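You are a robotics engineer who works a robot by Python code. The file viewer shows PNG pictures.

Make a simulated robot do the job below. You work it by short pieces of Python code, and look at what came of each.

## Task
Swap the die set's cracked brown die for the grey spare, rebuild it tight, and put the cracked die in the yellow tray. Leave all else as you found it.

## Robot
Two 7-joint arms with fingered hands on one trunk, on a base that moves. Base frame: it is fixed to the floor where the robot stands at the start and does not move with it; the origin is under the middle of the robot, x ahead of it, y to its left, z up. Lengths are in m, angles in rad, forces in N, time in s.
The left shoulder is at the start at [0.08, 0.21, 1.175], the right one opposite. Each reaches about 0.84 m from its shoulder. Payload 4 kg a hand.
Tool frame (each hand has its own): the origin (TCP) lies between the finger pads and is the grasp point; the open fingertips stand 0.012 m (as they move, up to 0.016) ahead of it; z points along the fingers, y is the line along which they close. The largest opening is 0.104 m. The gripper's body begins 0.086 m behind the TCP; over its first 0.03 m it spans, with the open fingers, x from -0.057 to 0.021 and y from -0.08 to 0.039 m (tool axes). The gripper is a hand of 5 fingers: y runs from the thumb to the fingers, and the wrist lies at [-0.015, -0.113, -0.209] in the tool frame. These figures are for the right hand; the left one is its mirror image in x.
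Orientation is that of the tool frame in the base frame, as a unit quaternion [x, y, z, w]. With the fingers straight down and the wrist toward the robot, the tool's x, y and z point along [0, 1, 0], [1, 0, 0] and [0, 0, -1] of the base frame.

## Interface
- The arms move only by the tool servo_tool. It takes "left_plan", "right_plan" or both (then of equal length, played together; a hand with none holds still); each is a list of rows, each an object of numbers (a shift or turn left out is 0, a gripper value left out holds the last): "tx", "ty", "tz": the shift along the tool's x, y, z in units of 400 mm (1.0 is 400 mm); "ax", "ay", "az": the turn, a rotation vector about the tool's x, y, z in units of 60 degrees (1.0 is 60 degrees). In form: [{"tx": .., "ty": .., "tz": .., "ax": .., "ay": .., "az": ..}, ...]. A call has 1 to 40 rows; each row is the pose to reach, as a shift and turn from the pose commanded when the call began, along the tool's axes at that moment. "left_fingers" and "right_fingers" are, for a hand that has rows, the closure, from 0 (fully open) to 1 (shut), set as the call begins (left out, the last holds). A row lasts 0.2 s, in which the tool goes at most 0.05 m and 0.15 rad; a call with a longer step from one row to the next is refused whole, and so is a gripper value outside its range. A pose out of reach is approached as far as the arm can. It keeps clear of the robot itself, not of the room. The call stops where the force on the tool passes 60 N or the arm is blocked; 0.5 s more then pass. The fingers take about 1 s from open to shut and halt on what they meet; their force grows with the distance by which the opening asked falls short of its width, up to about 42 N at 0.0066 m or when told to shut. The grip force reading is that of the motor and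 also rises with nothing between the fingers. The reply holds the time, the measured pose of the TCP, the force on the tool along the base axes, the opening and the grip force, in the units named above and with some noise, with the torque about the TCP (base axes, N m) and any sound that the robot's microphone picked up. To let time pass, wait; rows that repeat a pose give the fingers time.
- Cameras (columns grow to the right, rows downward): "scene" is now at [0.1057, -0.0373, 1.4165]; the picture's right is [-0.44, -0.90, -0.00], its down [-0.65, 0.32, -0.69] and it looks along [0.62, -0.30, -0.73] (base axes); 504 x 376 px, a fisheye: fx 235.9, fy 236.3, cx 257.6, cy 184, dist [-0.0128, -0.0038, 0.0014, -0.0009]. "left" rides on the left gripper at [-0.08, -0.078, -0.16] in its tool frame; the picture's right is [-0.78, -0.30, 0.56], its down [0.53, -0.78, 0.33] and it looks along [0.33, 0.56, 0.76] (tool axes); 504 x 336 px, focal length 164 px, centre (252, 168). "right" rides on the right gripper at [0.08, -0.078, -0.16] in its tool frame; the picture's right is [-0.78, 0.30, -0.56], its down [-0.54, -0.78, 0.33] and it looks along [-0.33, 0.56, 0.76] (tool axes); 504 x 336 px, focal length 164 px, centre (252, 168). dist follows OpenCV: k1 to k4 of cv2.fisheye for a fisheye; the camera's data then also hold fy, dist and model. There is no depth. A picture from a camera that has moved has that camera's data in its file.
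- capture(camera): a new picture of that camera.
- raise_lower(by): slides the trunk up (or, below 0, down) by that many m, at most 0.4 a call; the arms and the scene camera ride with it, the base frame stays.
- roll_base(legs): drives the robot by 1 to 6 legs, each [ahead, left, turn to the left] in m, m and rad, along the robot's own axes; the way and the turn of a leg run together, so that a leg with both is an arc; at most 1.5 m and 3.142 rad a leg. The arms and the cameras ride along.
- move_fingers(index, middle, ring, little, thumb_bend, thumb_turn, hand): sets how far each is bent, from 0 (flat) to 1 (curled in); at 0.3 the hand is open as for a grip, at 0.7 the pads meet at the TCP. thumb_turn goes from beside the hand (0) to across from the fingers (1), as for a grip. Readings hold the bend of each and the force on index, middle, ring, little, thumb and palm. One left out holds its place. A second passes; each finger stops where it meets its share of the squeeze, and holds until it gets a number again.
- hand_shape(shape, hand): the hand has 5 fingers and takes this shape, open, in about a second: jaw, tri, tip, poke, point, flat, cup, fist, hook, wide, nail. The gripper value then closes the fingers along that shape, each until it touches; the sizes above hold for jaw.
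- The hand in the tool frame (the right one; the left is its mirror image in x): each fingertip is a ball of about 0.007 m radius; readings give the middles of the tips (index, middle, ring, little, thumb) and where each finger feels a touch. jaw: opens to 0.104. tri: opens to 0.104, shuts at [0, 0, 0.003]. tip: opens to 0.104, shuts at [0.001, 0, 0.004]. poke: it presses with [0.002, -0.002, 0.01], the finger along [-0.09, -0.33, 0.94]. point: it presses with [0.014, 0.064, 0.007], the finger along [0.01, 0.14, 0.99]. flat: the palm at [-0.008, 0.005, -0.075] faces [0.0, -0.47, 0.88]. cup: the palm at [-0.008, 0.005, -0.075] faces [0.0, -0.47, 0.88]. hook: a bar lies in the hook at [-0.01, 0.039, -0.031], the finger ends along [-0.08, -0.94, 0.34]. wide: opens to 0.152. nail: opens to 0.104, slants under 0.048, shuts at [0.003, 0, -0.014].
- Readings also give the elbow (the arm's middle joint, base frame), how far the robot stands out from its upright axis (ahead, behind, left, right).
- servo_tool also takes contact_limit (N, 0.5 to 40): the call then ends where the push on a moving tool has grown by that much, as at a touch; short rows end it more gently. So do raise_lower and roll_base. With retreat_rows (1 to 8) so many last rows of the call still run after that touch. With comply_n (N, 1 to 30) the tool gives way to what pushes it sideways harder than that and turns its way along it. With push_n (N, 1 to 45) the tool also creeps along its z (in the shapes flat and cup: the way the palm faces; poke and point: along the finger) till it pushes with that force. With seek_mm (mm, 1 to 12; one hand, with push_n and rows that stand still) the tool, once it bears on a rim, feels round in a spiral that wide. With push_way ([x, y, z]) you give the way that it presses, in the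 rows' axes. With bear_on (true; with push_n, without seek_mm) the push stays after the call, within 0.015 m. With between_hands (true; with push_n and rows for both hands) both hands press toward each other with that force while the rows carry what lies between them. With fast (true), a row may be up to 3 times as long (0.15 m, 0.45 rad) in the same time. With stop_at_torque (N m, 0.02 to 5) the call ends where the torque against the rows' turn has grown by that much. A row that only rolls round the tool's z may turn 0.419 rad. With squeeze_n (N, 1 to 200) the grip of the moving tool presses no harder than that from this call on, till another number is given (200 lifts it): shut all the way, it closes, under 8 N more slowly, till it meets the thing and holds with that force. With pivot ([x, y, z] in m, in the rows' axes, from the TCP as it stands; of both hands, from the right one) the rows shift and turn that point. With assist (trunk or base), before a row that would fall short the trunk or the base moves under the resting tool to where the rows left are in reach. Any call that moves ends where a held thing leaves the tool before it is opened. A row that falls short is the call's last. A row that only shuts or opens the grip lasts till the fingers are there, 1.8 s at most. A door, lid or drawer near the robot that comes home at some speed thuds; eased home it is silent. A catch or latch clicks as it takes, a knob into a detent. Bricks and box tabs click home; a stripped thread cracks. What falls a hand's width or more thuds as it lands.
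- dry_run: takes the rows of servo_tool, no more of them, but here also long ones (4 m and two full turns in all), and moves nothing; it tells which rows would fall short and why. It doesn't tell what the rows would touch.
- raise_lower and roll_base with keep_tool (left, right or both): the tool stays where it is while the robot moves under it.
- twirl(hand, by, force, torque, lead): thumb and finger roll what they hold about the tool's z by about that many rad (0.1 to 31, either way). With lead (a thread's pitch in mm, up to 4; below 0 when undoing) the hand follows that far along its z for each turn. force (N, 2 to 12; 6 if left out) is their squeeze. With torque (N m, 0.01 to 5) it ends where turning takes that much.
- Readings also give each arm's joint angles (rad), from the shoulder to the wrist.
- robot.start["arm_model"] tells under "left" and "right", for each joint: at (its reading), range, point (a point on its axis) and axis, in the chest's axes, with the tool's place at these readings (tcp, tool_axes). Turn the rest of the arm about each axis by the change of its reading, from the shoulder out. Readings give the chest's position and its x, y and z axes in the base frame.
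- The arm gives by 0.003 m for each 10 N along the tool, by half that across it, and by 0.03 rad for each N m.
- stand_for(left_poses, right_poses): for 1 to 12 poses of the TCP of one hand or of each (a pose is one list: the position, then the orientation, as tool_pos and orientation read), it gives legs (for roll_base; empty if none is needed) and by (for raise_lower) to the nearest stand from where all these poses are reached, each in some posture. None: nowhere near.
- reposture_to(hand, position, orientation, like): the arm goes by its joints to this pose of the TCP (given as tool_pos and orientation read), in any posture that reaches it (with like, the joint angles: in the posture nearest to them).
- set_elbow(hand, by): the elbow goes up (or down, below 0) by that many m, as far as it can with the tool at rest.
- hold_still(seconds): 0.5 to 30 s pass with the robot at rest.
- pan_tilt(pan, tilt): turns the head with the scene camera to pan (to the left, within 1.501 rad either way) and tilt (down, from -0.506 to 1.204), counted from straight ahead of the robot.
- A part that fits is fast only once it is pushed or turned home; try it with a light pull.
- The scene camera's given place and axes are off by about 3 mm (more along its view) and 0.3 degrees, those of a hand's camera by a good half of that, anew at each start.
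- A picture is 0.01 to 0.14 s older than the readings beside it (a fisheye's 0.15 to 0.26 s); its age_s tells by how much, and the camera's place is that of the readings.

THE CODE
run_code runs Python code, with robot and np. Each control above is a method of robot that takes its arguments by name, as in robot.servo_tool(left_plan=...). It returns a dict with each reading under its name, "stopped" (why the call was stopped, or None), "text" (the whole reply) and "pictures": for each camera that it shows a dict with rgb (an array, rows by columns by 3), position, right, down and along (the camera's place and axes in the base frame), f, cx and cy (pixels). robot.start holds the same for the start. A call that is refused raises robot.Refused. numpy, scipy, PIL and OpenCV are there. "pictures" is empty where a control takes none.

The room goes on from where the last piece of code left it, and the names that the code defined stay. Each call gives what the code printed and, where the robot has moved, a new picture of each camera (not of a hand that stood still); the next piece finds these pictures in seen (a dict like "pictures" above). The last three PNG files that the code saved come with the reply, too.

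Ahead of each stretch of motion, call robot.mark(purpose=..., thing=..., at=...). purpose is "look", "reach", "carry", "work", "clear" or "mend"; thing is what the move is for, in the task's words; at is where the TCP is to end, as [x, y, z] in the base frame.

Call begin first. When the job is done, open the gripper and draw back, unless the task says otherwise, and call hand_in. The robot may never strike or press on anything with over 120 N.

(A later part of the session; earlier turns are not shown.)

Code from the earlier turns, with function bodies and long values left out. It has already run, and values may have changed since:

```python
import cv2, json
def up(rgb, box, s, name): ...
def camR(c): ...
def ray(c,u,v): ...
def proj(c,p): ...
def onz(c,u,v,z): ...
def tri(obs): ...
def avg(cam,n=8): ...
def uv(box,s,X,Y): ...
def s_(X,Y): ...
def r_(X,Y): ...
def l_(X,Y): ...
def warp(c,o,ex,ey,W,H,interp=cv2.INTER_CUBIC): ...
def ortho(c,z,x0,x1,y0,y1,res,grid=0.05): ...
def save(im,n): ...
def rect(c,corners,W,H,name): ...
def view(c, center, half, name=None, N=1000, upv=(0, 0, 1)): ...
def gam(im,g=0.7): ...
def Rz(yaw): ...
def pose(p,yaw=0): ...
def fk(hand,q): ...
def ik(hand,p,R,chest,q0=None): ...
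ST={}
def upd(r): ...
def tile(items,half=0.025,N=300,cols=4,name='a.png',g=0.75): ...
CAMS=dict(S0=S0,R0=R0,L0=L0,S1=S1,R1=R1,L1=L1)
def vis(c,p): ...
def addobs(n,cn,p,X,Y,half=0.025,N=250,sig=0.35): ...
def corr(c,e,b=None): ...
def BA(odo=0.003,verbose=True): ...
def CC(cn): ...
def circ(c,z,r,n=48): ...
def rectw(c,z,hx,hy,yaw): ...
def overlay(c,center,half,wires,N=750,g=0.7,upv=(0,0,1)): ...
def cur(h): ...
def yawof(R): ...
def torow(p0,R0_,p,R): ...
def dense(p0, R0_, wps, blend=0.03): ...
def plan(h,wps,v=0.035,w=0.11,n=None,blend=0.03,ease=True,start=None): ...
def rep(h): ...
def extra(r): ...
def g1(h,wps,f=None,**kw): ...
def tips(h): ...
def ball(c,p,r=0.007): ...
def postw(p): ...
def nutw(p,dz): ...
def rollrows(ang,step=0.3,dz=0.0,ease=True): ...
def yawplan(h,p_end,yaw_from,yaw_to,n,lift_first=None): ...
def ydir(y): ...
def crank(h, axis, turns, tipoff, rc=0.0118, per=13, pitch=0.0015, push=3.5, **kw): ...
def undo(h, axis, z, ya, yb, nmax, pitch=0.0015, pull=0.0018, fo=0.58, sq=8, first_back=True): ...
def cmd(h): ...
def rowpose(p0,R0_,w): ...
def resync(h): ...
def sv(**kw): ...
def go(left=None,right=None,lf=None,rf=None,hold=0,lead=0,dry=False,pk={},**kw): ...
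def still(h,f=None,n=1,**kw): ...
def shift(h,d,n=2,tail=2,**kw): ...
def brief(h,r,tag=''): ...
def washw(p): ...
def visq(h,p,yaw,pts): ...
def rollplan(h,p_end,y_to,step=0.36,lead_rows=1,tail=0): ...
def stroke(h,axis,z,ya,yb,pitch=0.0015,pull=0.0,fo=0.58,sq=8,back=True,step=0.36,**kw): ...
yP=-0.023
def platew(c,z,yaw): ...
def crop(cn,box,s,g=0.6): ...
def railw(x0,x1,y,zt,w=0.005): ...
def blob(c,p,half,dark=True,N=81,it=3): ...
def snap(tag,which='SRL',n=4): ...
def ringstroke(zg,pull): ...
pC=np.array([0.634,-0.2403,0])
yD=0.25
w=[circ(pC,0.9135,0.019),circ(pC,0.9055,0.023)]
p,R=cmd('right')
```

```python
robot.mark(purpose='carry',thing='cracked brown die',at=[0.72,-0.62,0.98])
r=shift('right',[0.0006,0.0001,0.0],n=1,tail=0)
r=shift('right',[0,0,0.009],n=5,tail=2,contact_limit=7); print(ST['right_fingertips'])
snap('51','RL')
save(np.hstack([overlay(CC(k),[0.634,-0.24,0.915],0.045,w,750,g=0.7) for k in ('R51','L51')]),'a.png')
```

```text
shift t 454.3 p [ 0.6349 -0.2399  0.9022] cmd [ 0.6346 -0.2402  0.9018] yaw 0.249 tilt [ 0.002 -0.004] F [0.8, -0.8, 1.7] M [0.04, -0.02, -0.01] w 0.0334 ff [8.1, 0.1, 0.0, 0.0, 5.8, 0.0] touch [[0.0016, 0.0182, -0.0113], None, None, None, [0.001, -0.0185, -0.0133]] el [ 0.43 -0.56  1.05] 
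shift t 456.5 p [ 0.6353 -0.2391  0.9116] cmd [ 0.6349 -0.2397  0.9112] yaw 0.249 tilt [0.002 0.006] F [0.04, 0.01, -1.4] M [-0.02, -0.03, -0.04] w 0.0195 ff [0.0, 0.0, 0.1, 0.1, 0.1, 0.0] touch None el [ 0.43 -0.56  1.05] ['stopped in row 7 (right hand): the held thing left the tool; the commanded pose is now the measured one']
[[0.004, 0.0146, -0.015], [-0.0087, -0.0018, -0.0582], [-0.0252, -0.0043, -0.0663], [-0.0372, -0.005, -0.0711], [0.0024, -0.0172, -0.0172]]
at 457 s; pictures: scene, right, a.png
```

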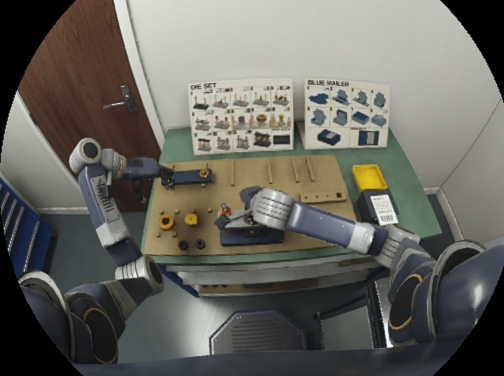

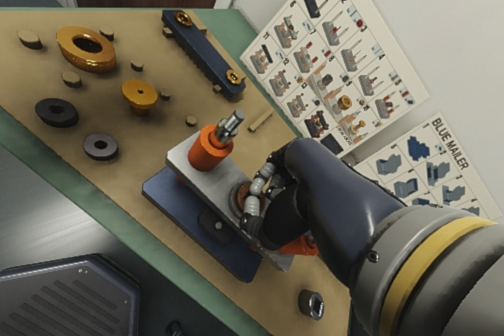

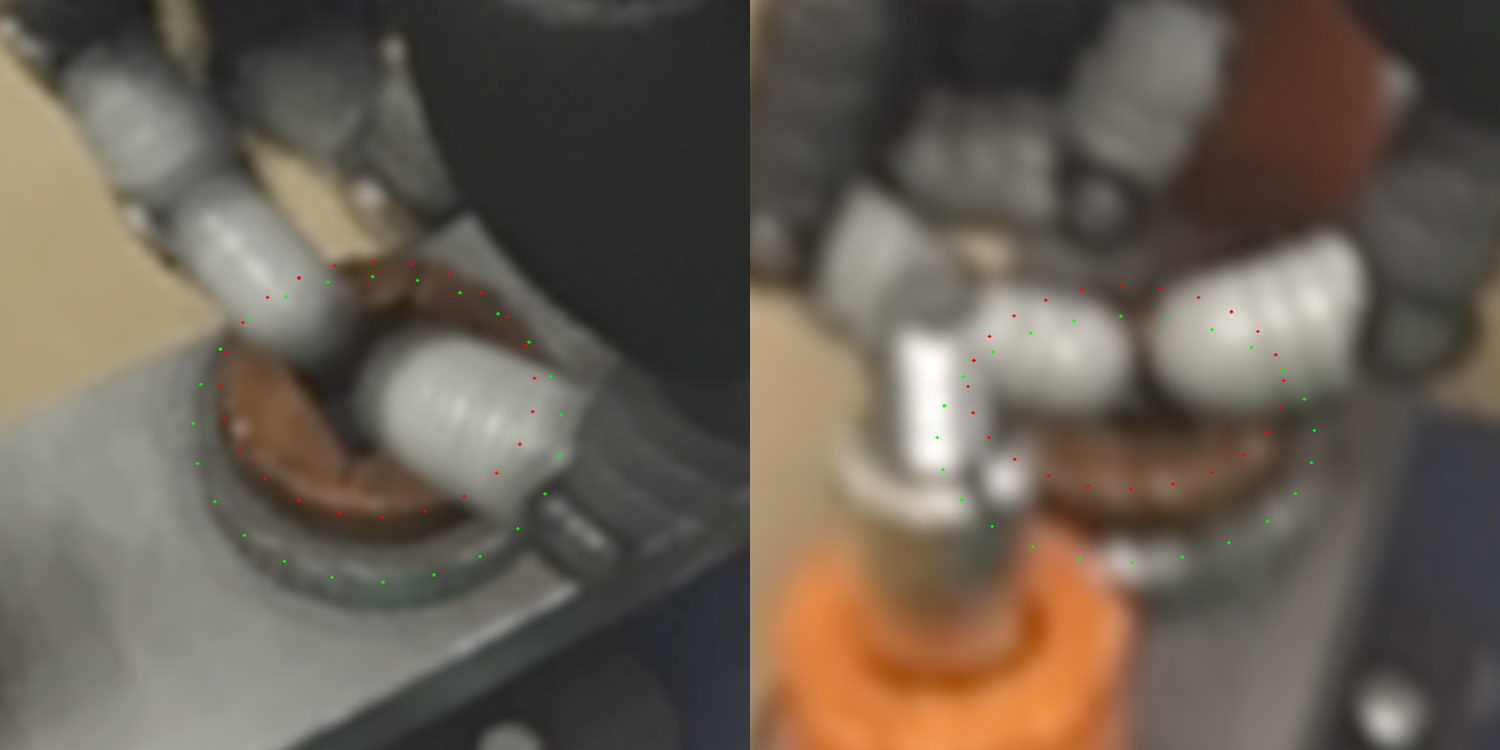

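```python
robot.mark(purpose='mend',thing='cracked brown die: grip it lower',at=[0.6345,-0.2402,0.916])
resync('right'); cD=np.array([0.6345,-0.2400])
r=g1('right',[(np.r_[cD,0.936],yD)])
r=upd(robot.hand_shape(shape='tip',hand='right'))
r=still('right',f=0.6); print(ST['right_fingertips'])
r=g1('right',[(np.r_[cD,0.912],yD)],contact_limit=3,pk=dict(v=0.003,ease=False))
r=still('right',n=2); print(ST['right_fingertips'])
snap('52','RL'); T=tips('right')
save(np.hstack([overlay(CC(k),[0.634,-0.24,0.915],0.045,w,750,g=0.7) for k in ('R52','L52')]),'a.png')
```

```text
right t 458.1 p [ 0.6333 -0.2394  0.9343] cmd [ 0.6339 -0.2397  0.9351] yaw 0.249 tilt [-0.002  0.004] F [-1.1, -0.6, 0.7] M [0.03, -0.03, -0.01] w 0.0001 ff [0.1, 0.0, 0.1, 0.0, 0.1, 0.0] touch None el [ 0.44 -0.56  1.06] 
right t 461.0 p [ 0.6334 -0.2394  0.9343] cmd [ 0.6337 -0.2396  0.9348] yaw 0.249 tilt [0.001 0.004] F [0.16, 0.01, 0.09] M [0.02, -0.01, 0.02] w 0.0415 ff [0.0, 0.0, 0.1, 0.1, 0.0, 0.0] touch None el [ 0.44 -0.56  1.06] 
[[0.0002, 0.027, 0.0035], [-0.0085, -0.0044, -0.0469], [-0.0254, -0.0069, -0.0549], [-0.0357, -0.0076, -0.0607], [-0.0003, -0.0276, 0.0032]]
right t 463.1 p [ 0.6345 -0.2416  0.9119] cmd [ 0.6345 -0.2405  0.912 ] yaw 0.247 tilt [-0.001 -0.007] F [0.1, 0.1, 0.4] M [-0.02, 0.01, 0.05] w 0.0423 ff [0.9, 0.0, 0.0, 0.0, 1.2, 0.1] touch [[-0.0002, 0.0243, 0.0049], None, None, None, [0.0002, -0.0224, 0.0037]] el [ 0.43 -0.56  1.05] 
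right t 464.0 p [ 0.6343 -0.2415  0.9115] cmd [ 0.6344 -0.2408  0.9118] yaw 0.247 tilt [-0.001 -0.007] F [0.1, -0.72, 0.26] M [-0.07, 0.01, -0.01] w 0.043 ff [5.0, 0.0, 0.0, 0.0, 5.3, 0.0] touch [[0.0, 0.024, 0.0049], None, None, None, [0.0, -0.0223, 0.0027]] el [ 0.43 -0.56  1.05] 
[[0.0001, 0.0279, 0.0042], [-0.0089, -0.0044, -0.0552], [-0.0249, -0.0068, -0.0636], [-0.0359, -0.0074, -0.0676], [-0.0009, -0.0293, 0.0027]]
at 464 s; pictures: scene, right, a.png
```

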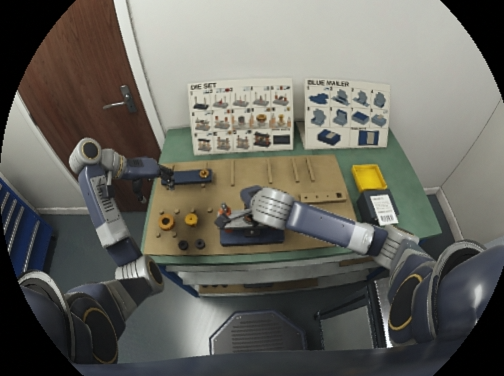

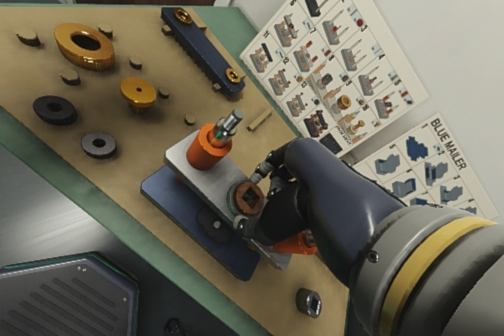

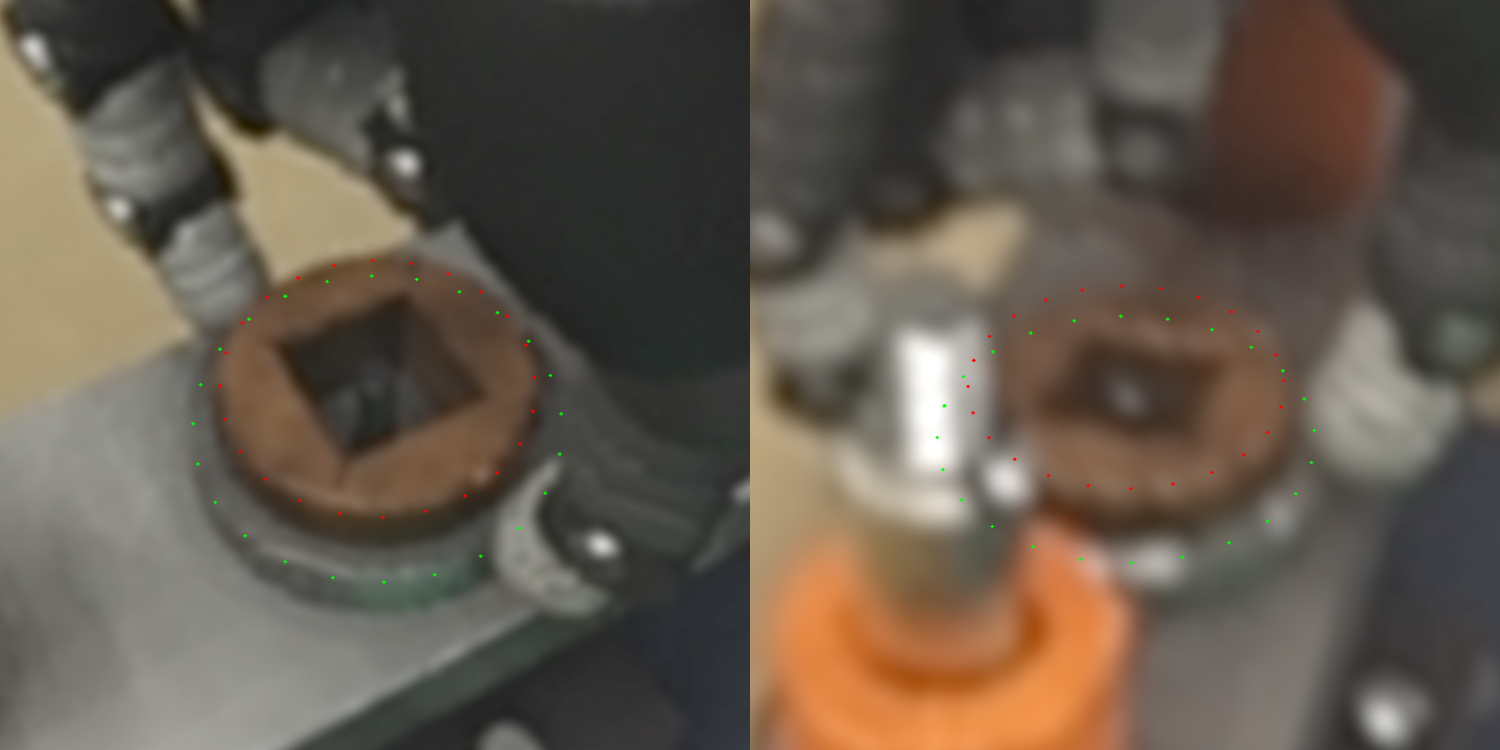

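```python
r=shift('right',[0.0003,0,0.0045],n=2,tail=1,right_fingers=0.56)
r=still('right',f=1.0,n=3,squeeze_n=9)
for i in range(5):
    t=r.get('right_touch')
    if t and t[0] and t[4] and t[0][1]-t[4][1]<0.0405: break
    r=shift('right',[0,0,0.0008],n=1,tail=3)
print(ST['right_fingertips'])
snap('53','RL')
save(np.hstack([overlay(CC(k),[0.634,-0.24,0.915],0.045,w,750,g=0.7) for k in ('R53','L53')]),'a.png')
```

```text
shift t 464.8 p [ 0.6345 -0.24    0.9166] cmd [ 0.6347 -0.2406  0.9164] yaw 0.251 tilt [-0.002 -0.003] F [-0.2, 0.3, -0.2] M [0.01, -0.01, -0.02] w 0.0446 ff [0.0, 0.1, 0.1, 0.1, 0.0, 0.0] touch None el [ 0.43 -0.56  1.06] 
right t 466.3 p [ 0.6343 -0.2413  0.918 ] cmd [ 0.6346 -0.2408  0.9167] yaw 0.251 tilt [ 0.002 -0.004] F [-0.09, 0.06, 2.43] M [0.02, 0.03, -0.02] w 0.0322 ff [8.7, 0.1, 0.0, 0.1, 9.7, 0.1] touch [[-0.0001, 0.0198, 0.0062], None, None, None, [-0.0005, -0.021, 0.0047]] el [ 0.43 -0.56  1.06] 
shift t 467.3 p [ 0.6341 -0.2413  0.9179] cmd [ 0.6345 -0.2409  0.9174] yaw 0.251 tilt [-0.001 -0.004] F [-0.73, 0.63, 3.29] M [0.01, 0.05, -0.01] w 0.0325 ff [10.5, 0.0, 0.0, 0.0, 10.6, 0.1] touch [[0.0, 0.0195, 0.0053], None, None, None, [0.0002, -0.02, 0.0056]] el [ 0.43 -0.56  1.06] 
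[[-0.0001, 0.0228, 0.003], [-0.0089, -0.002, -0.0597], [-0.0243, -0.0041, -0.0662], [-0.0367, -0.0048, -0.0703], [-0.0003, -0.0239, 0.0022]]
at 467 s; pictures: scene, right, a.png
```

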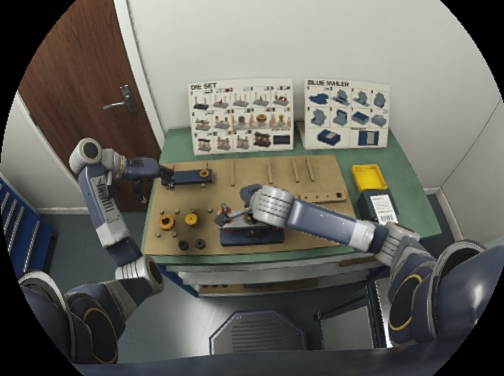

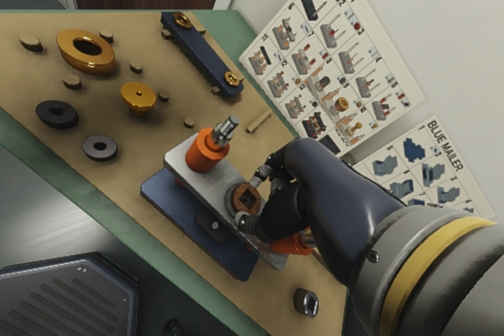

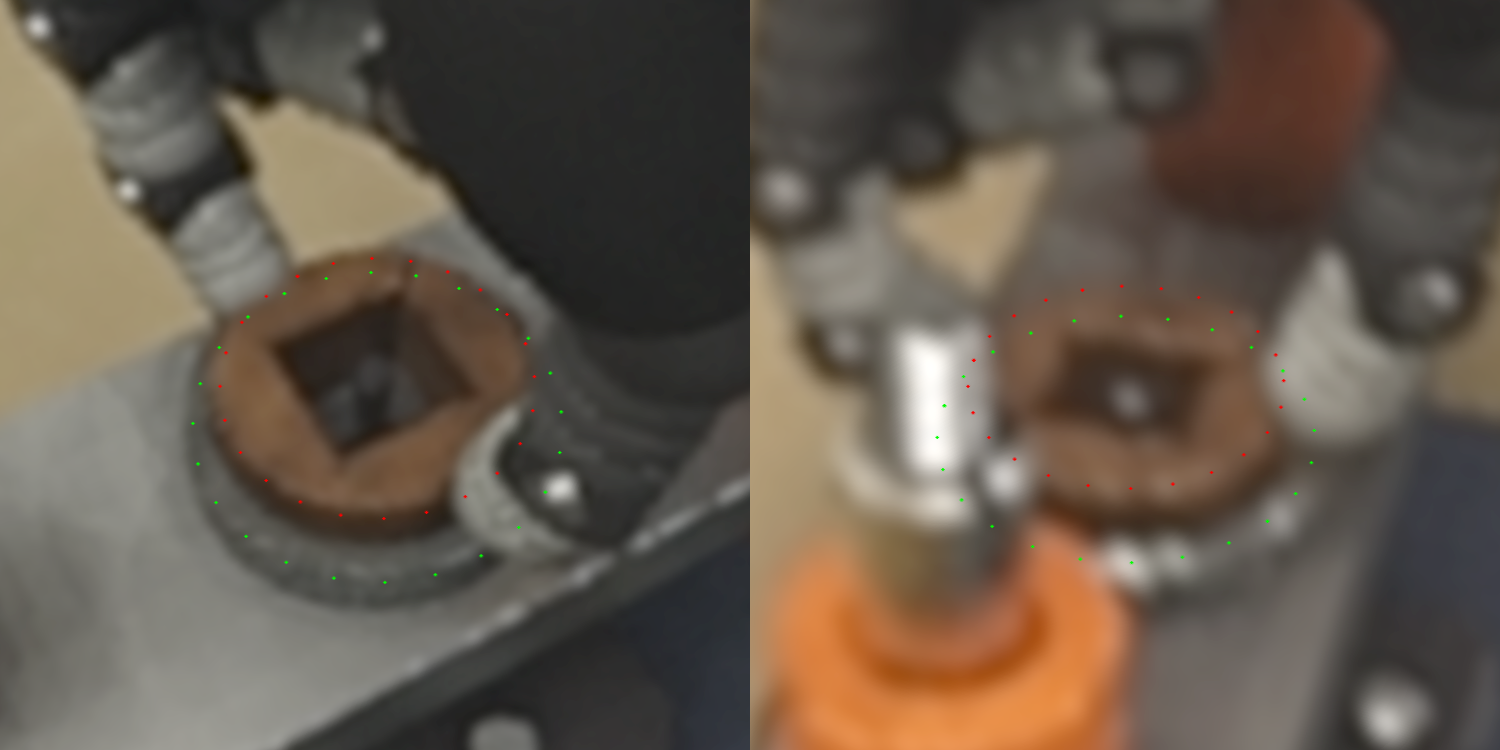

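```python
r=still('right',n=6,push_n=14); print(ST['right_fingertips'])
r=still('right',f=1.0,n=4,squeeze_n=16,push_n=14); print(ST['right_fingertips'])
snap('54','RL'); print(CAMS['R53']['position'],CAMS['R54']['position'])
robot.mark(purpose='carry',thing='cracked brown die',at=[0.6345,-0.2405,0.95])
for i in range(4):
    r=shift('right',[0,0,0.002],n=1,tail=2); print(ST['right_fingertips'][0],ST['right_fingertips'][4])
    if r['stopped']: break
snap('55','RL'); print(CAMS['R55']['position'])
save(np.vstack([np.hstack([overlay(CC(k+t),[0.634,-0.24,0.915],0.045,w,550,g=0.7) for k in 'RL']) for t in ('54','55')]),'a.png')
```

```text
right t 468.7 p [ 0.6362 -0.2401  0.9168] cmd [ 0.6348 -0.2408  0.9132] yaw 0.249 tilt [ 0.004 -0.001] F [-0.96, 0.41, 12.15] M [0.03, 0.04, 0.0] w 0.0342 ff [14.6, 0.1, 0.1, 0.0, 16.3, 0.1] touch [[0.0002, 0.0199, 0.0051], None, None, None, [0.0001, -0.0207, 0.0064]] el [ 0.43 -0.56  1.06] 
[[-0.0001, 0.0228, 0.003], [-0.0089, -0.002, -0.0597], [-0.0243, -0.0041, -0.0662], [-0.0367, -0.0048, -0.0703], [-0.0003, -0.0239, 0.0022]]
right t 469.8 p [ 0.6365 -0.2399  0.917 ] cmd [ 0.635  -0.2407  0.9127] yaw 0.249 tilt [ 0.004 -0.001] F [-1.35, 0.52, 14.45] M [-0.03, 0.02, 0.0] w 0.0322 ff [19.4, 0.0, 0.1, 0.1, 20.2, 0.0] touch [[-0.0012, 0.0204, 0.0066], None, None, None, [0.0003, -0.0215, 0.0051]] el [ 0.43 -0.56  1.06] 
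[[-0.0009, 0.0223, 0.0029], [-0.0089, -0.002, -0.0597], [-0.0243, -0.0041, -0.0662], [-0.0367, -0.0048, -0.0703], [-0.0008, -0.0234, 0.0034]]
[ 0.5407 -0.1818  1.0767] [ 0.5393 -0.1817  1.0766]
shift t 470.5 p [ 0.6365 -0.2399  0.9171] cmd [ 0.6353 -0.2406  0.9146] yaw 0.249 tilt [ 0.002 -0.001] F [-1.02, 0.32, 9.75] M [-0.05, -0.03, 0.01] w 0.0319 ff [17.9, 0.0, 0.0, 0.0, 18.6, 0.0] touch [[-0.0014, 0.019, 0.005], None, None, None, [0.0004, -0.0214, 0.0055]] el [ 0.43 -0.56  1.06] 
[-0.0009, 0.0223, 0.0029] [-0.0008, -0.0234, 0.0034]
shift t 471.2 p [ 0.6365 -0.24    0.9171] cmd [ 0.6355 -0.2405  0.9163] yaw 0.249 tilt [ 0.003 -0.002] F [-0.79, 0.55, 7.08] M [0.02, -0.02, 0.04] w 0.0319 ff [17.4, 0.0, 0.1, 0.0, 17.8, 0.1] touch [[-0.0004, 0.019, 0.0045], None, None, None, [0.0004, -0.02, 0.004]] el [ 0.43 -0.56  1.06] 
[-0.0002, 0.0217, 0.0037] [-0.0008, -0.0234, 0.0034]
shift t 471.9 p [ 0.6364 -0.24    0.9173] cmd [ 0.6356 -0.2404  0.918 ] yaw 0.251 tilt [ 0.002 -0.001] F [-0.63, 0.65, 3.27] M [0.02, -0.01, 0.02] w 0.0315 ff [16.4, 0.0, 0.0, 0.0, 16.1, 0.0] touch [[-0.0017, 0.019, 0.0048], None, None, None, [0.0004, -0.0199, 0.004]] el [ 0.43 -0.56  1.06] 
[-0.0002, 0.0217, 0.0037] [-0.0001, -0.0242, 0.004]
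shift t 472.6 p [ 0.635  -0.2417  0.9173] cmd [ 0.6354 -0.2409  0.9189] yaw 0.251 tilt [-0.003 -0.008] F [-0.17, 0.93, -0.73] M [-0.02, -0.01, 0.0] w 0.0311 ff [15.4, 0.0, 0.0, 0.0, 14.9, 0.0] touch [[-0.0013, 0.0185, 0.0042], None, None, None, [0.0004, -0.018, 0.0031]] el [ 0.43 -0.56  1.06] 
[-0.0001, 0.0221, 0.0044] [0.0008, -0.023, 0.003]
[ 0.5403 -0.1826  1.0777]
at 473 s; pictures: scene, a.png
```

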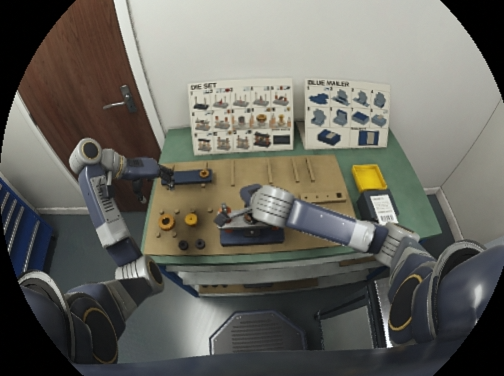

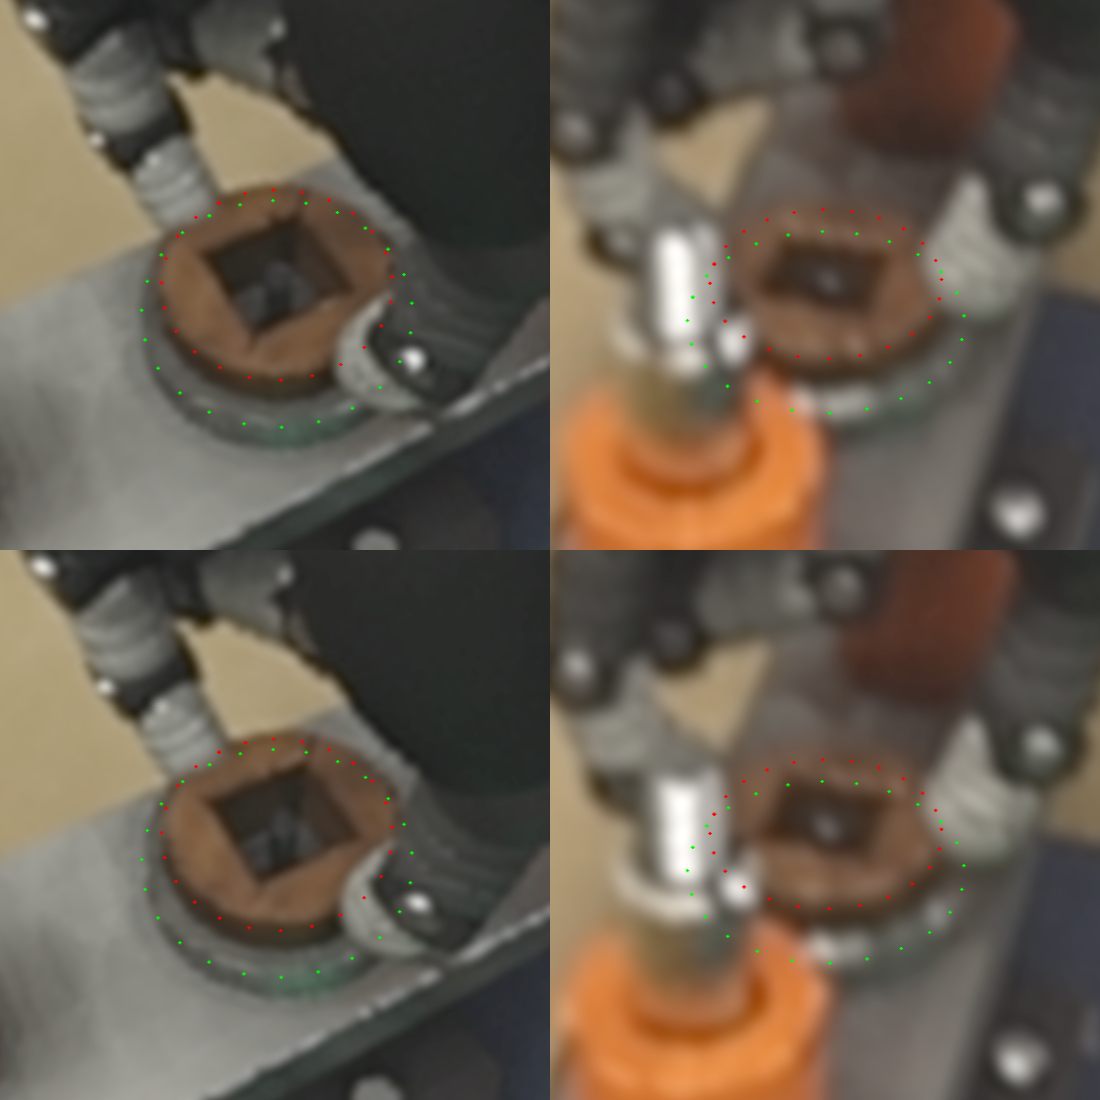

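```python
for d in (0.003,0.005):
    r=shift('right',[0,0,d],n=2,tail=2); print(ST['right_fingertips'][0],ST['right_fingertips'][4])
    if r['stopped']: break
snap('56','RL'); print(CAMS['R56']['position'])
save(np.hstack([overlay(CC(k),[0.634,-0.24,0.915],0.045,w,700,g=0.7) for k in ('R56','L56')]),'a.png')
save(np.hstack([crop('R'+t,(205,155,290,235),6) for t in('54','55','56')]),'b.png')
```

```text
shift t 473.5 p [ 0.6349 -0.2411  0.92  ] cmd [ 0.6353 -0.241   0.9218] yaw 0.247 tilt [-0.002 -0.006] F [-0.38, 0.5, -3.88] M [-0.01, 0.01, 0.02] w 0.0311 ff [13.8, 0.0, 0.0, 0.0, 14.3, 0.1] touch [[0.0002, 0.018, 0.0041], None, None, None, [-0.0006, -0.0188, 0.003]] el [ 0.43 -0.56  1.06] 
[-0.0001, 0.0221, 0.0044] [0.0006, -0.0235, 0.0024]
shift t 474.4 p [ 0.6363 -0.2415  0.9256] cmd [ 0.6355 -0.241   0.9268] yaw 0.249 tilt [-0.004 -0.005] F [-0.55, -0.19, -3.01] M [0.01, 0.01, -0.01] w 0.0303 ff [14.3, 0.0, 0.0, 0.0, 14.7, 0.0] touch [[0.0015, 0.0187, 0.0043], None, None, None, [-0.0006, -0.0192, 0.0024]] el [ 0.44 -0.56  1.06] 
[0.001, 0.0227, 0.0041] [-0.0013, -0.0229, 0.0029]
[ 0.5395 -0.1813  1.0848]
at 474 s; pictures: scene, right, a.png, b.png
```

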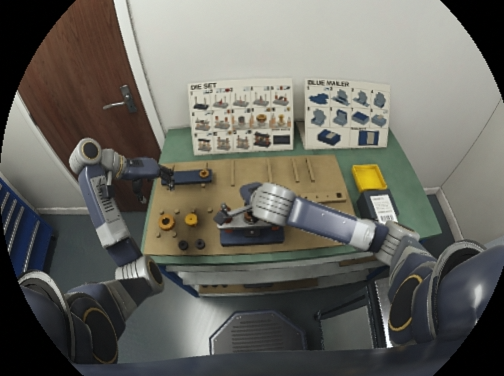

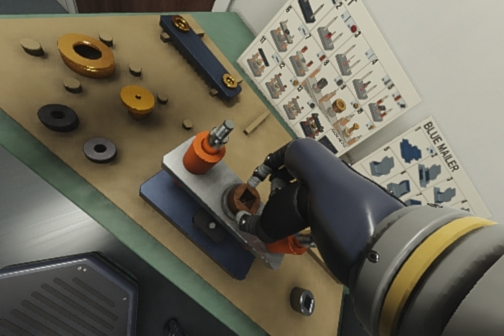

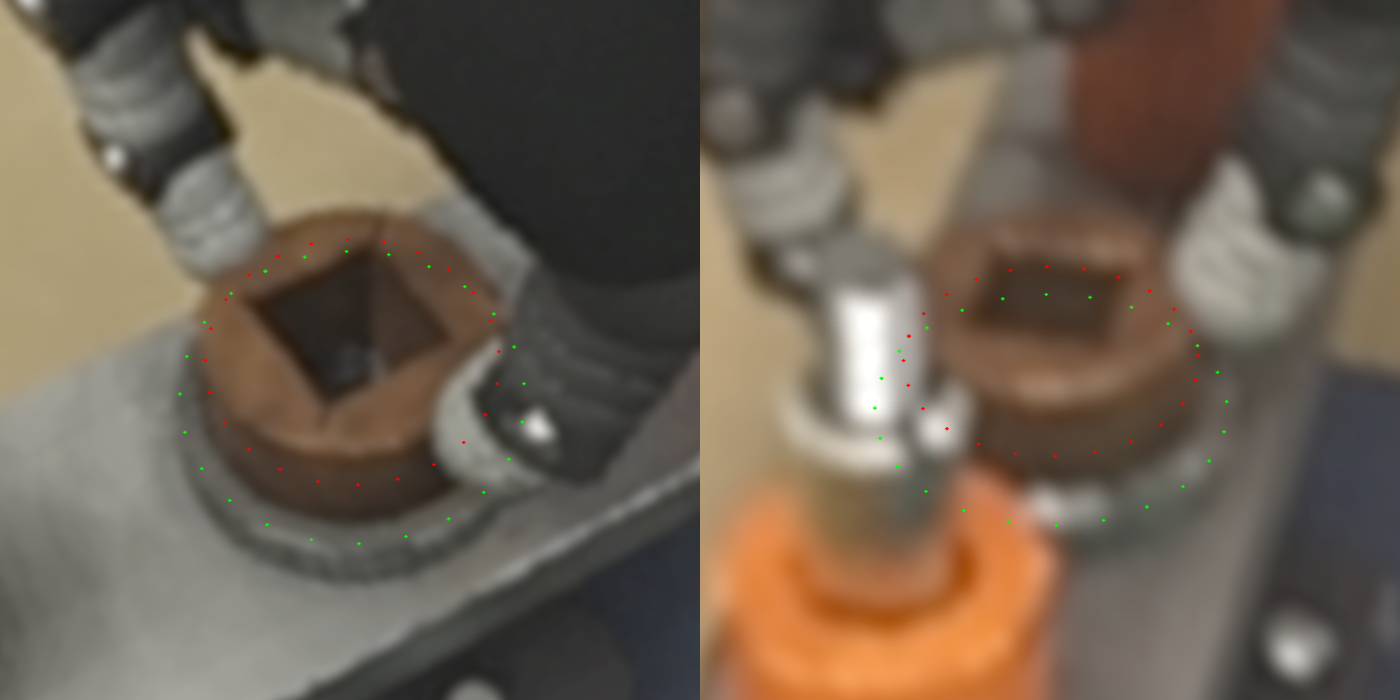

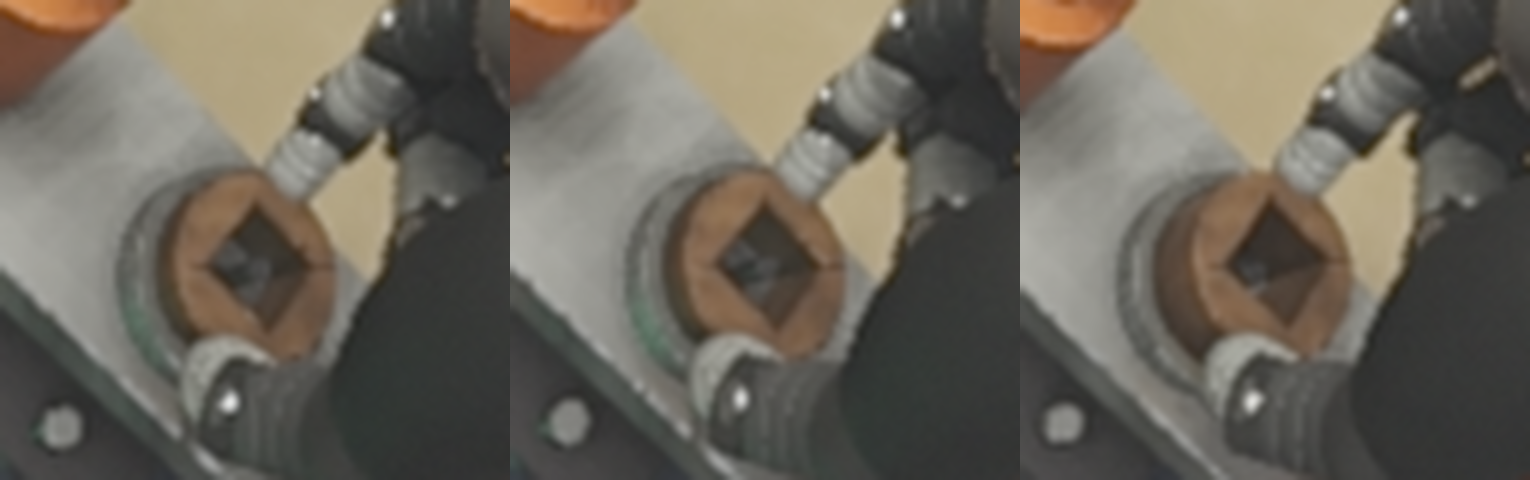

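```python
r=shift('right',[0,0,0.021],n=7,tail=2,contact_limit=7)
snap('57','RL',6)
r=upd(robot.hold_still(seconds=8)); brief('right',r)
snap('58','RL',6)
save(np.hstack([overlay(CC(k),[0.634,-0.24,0.92],0.045,w,700,g=0.7) for k in ('R58','L58')]),'a.png')
save(np.hstack([crop('R'+t,(205,155,290,235),6) for t in('56','57','58')]),'b.png')
def shiftpx(a,b,box):
    x0,y0,x1,y1=box; A=CAMS[a]['rgb'].mean(2).astype(np.float32); B=CAMS[b]['rgb'].mean(2).astype(np.float32)
    m=np.zeros(A.shape,np.uint8); W=np.eye(2,3,dtype=np.float32); W[:,2]=[x0,y0]
    cc,W=cv2.findTransformECC(A[y0:y1,x0:x1].copy(),B,W,cv2.MOTION_TRANSLATION,(3,100,1e-6),None,1); return W[:,2]-[x0,y0],round(cc,3)
print(shiftpx('R57','R58',(236,187,258,208)),shiftpx('R56','R58',(236,187,258,208)))
```

```text
shift t 476.4 p [ 0.6357 -0.2404  0.9469] cmd [ 0.6355 -0.2409  0.9478] yaw 0.249 tilt [-0.004 -0.005] F [-0.16, -0.08, -3.13] M [0.04, -0.01, 0.01] w 0.0295 ff [15.0, 0.0, 0.1, 0.0, 15.0, 0.0] touch [[0.0007, 0.0192, 0.0042], None, None, None, [0.0002, -0.0185, 0.0029]] el [ 0.45 -0.56  1.06] 
 t 484.4 p [ 0.6357 -0.2405  0.9468] cmd [ 0.6355 -0.2409  0.9478] yaw 0.249 tilt [-0.004 -0.005] F [0.02, -0.02, -3.15] M [0.02, 0.0, 0.02] w 0.0295 ff [14.9, 0.1, 0.0, 0.0, 14.7, 0.1] touch [[0.0, 0.019, 0.0041], None, None, None, [0.0004, -0.0191, 0.0026]] el [ 0.45 -0.56  1.06] 
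(array([0.0456, 0.0639]), 0.997) (array([-0.24  , -0.1084]), 0.97)
at 484 s; pictures: scene, right, a.png, b.png
```

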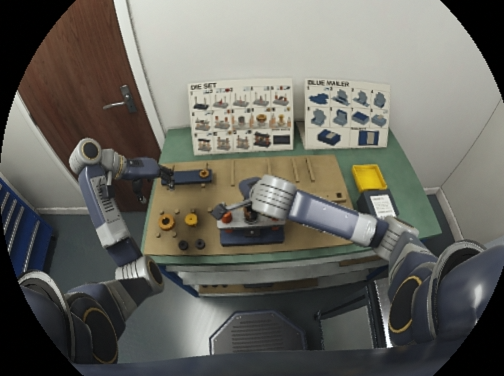

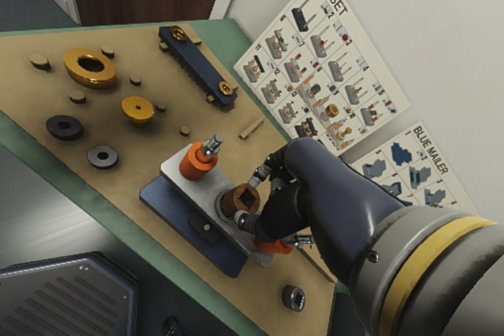

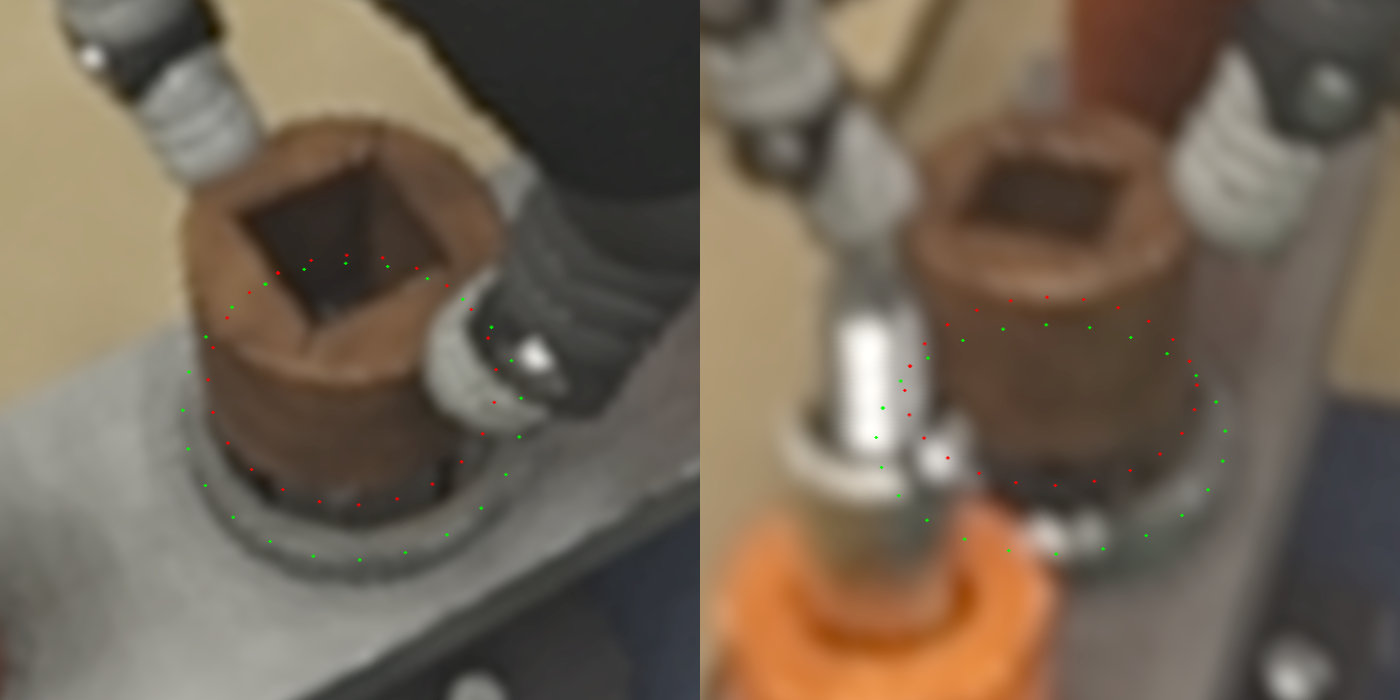

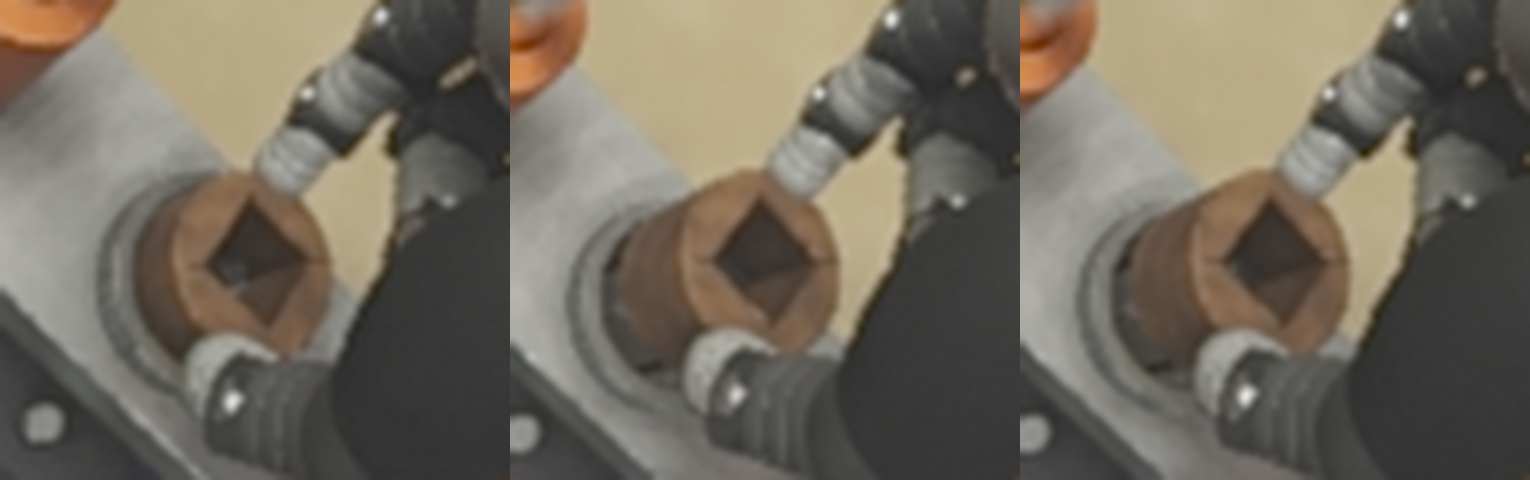

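```python
robot.mark(purpose='carry',thing='cracked brown die',at=[0.68,-0.61,1.02])
p,R=cmd('right')
r=g1('right',[(np.r_[p[:2],1.04],R),([0.66,-0.45,1.04],0.8),([0.68,-0.61,1.02],1.25)],pk=dict(v=0.025,w=0.08,blend=[0.015,0.06]))
snap('59','SRL',6)
print(shiftpx('R58','R59',(238,189,256,206)))
w=[circ(pC,0.907,0.019),circ(pC,0.907,0.023),rectw(pC,0.905,0.009,0.009,yP)]
save(np.hstack([overlay(CC(k+'59'),[0.634,-0.24,0.905],0.035,w,500,g=0.8) for k in 'SRL']),'a.png')
save(np.hstack([crop('R'+t,(205,155,290,235),6) for t in('58','59')]),'b.png')
```

```text
right t 490.0 p [ 0.6808 -0.6109  1.0201] cmd [ 0.6801 -0.6102  1.0201] yaw 1.247 tilt [0.    0.002] F [-0.7, 0.8, -2.8] M [-0.05, -0.01, 0.01] w 0.0292 ff [14.2, 0.0, 0.0, 0.1, 14.1, 0.0] touch [[0.0007, 0.019, 0.0036], None, None, None, [0.001, -0.0192, 0.003]] el [ 0.37 -0.69  1.15] 
(array([ 1.4056, -2.4646]), 0.782)
at 490 s; pictures: scene, right, a.png, b.png
```

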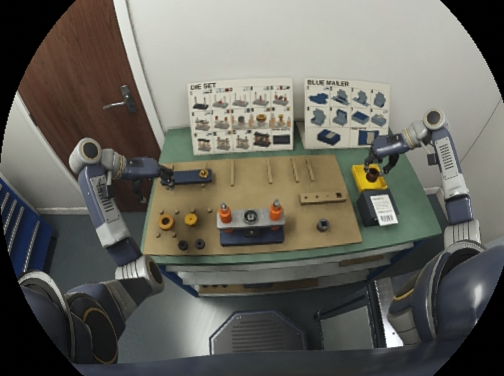

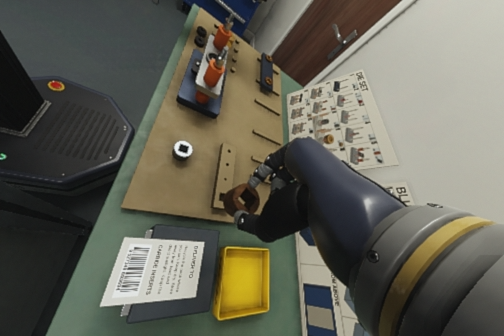

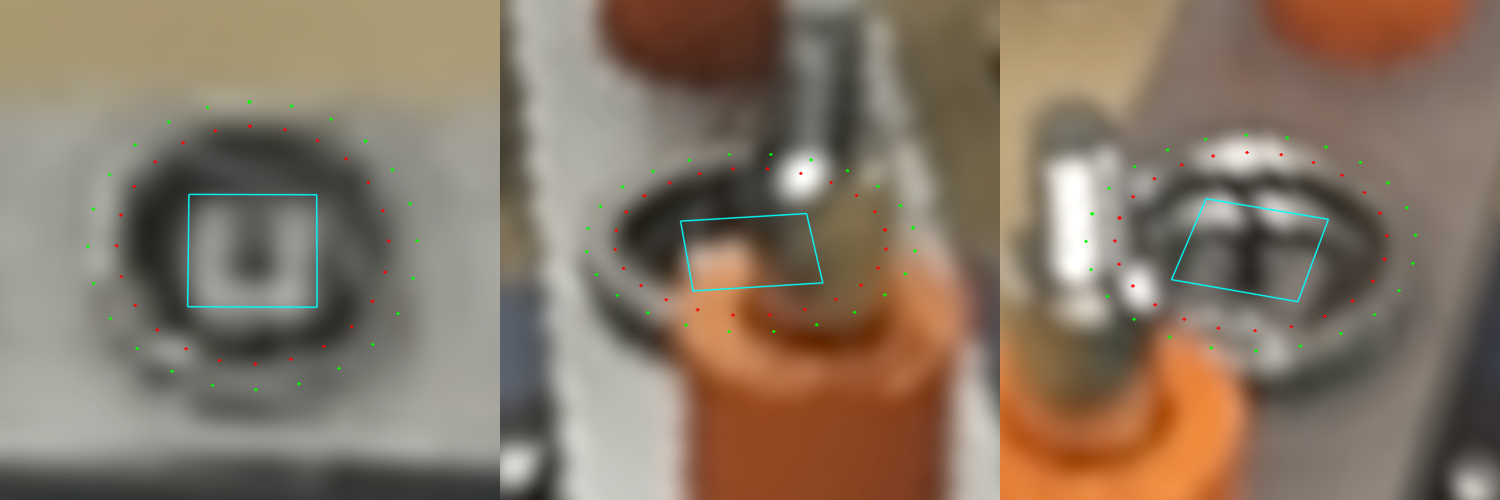

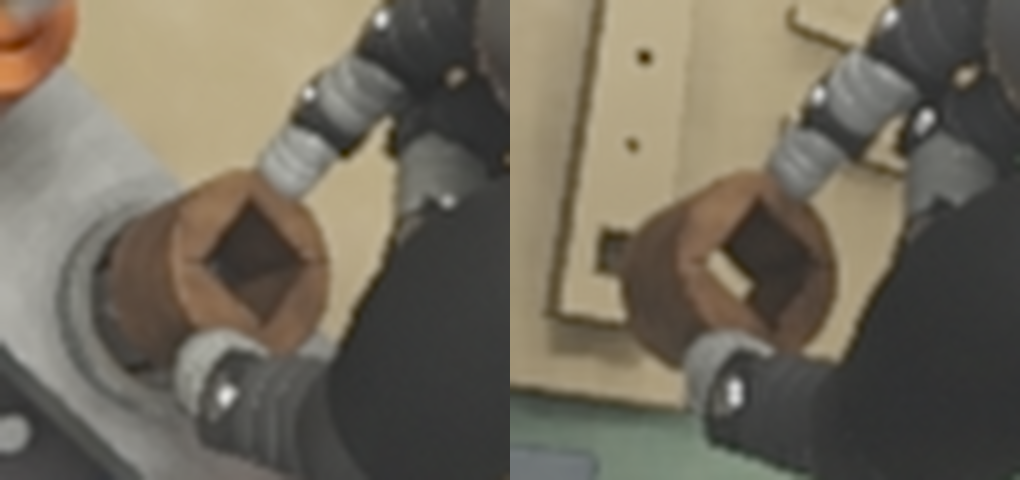

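```python
sp=np.array([0.6195,-0.4750]); yS=-0.45
robot.mark(purpose='reach',thing='grey spare die',at=[0.6195,-0.475,0.838])
WL=[([0.65,-0.08,1.045],-0.9),(np.r_[sp,1.045],yS),(np.r_[sp,0.862],yS)]
go(left=WL,dry=True,pk=dict(blend=[0.04,0.06]))
r=go(left=WL,lf=0.46,pk=dict(blend=[0.04,0.06]))
snap('60','RL'); T=tips('left')
w=[circ(sp,0.8385,0.0187),circ(sp,0.8145,0.0187),rectw(sp,0.8385,0.0095,0.0095,yP)]
save(np.hstack([overlay(CC(k+'60'),np.r_[sp,0.84],0.045,w+[ball(CC(k+'60'),T[i]) for i in (0,1,4)],700,g=0.7) for k in 'LR']),'a.png')
save(ortho(CC('L60'),0.8385,sp[0]-0.03,sp[0]+0.03,sp[1]-0.03,sp[1]+0.03,0.0001,grid=0.01),'b.png')
```

```text
24 every row is in reach
left fingertips at the last pose, as now bent (base frame): [[0.653, -0.502, 0.856], [0.661, -0.485, 0.856], [0.623, -0.449, 0.916], [0.627, -0.438, 0.922], [0.578, -0.455, 0.857]]
left t 495.9 p [ 0.6186 -0.4741  0.8608] cmd [ 0.6192 -0.4747  0.8616] yaw -0.451 tilt [-0.001  0.002] F [0.4, 0.1, 0.0] M [0.04, 0.01, -0.02] w 0.0558 ff [0.0, 0.1, 0.1, 0.1, 0.0, 0.1] touch None el [ 0.39 -0.14  1.03]
at 496 s; pictures: scene, left, a.png, b.png
```

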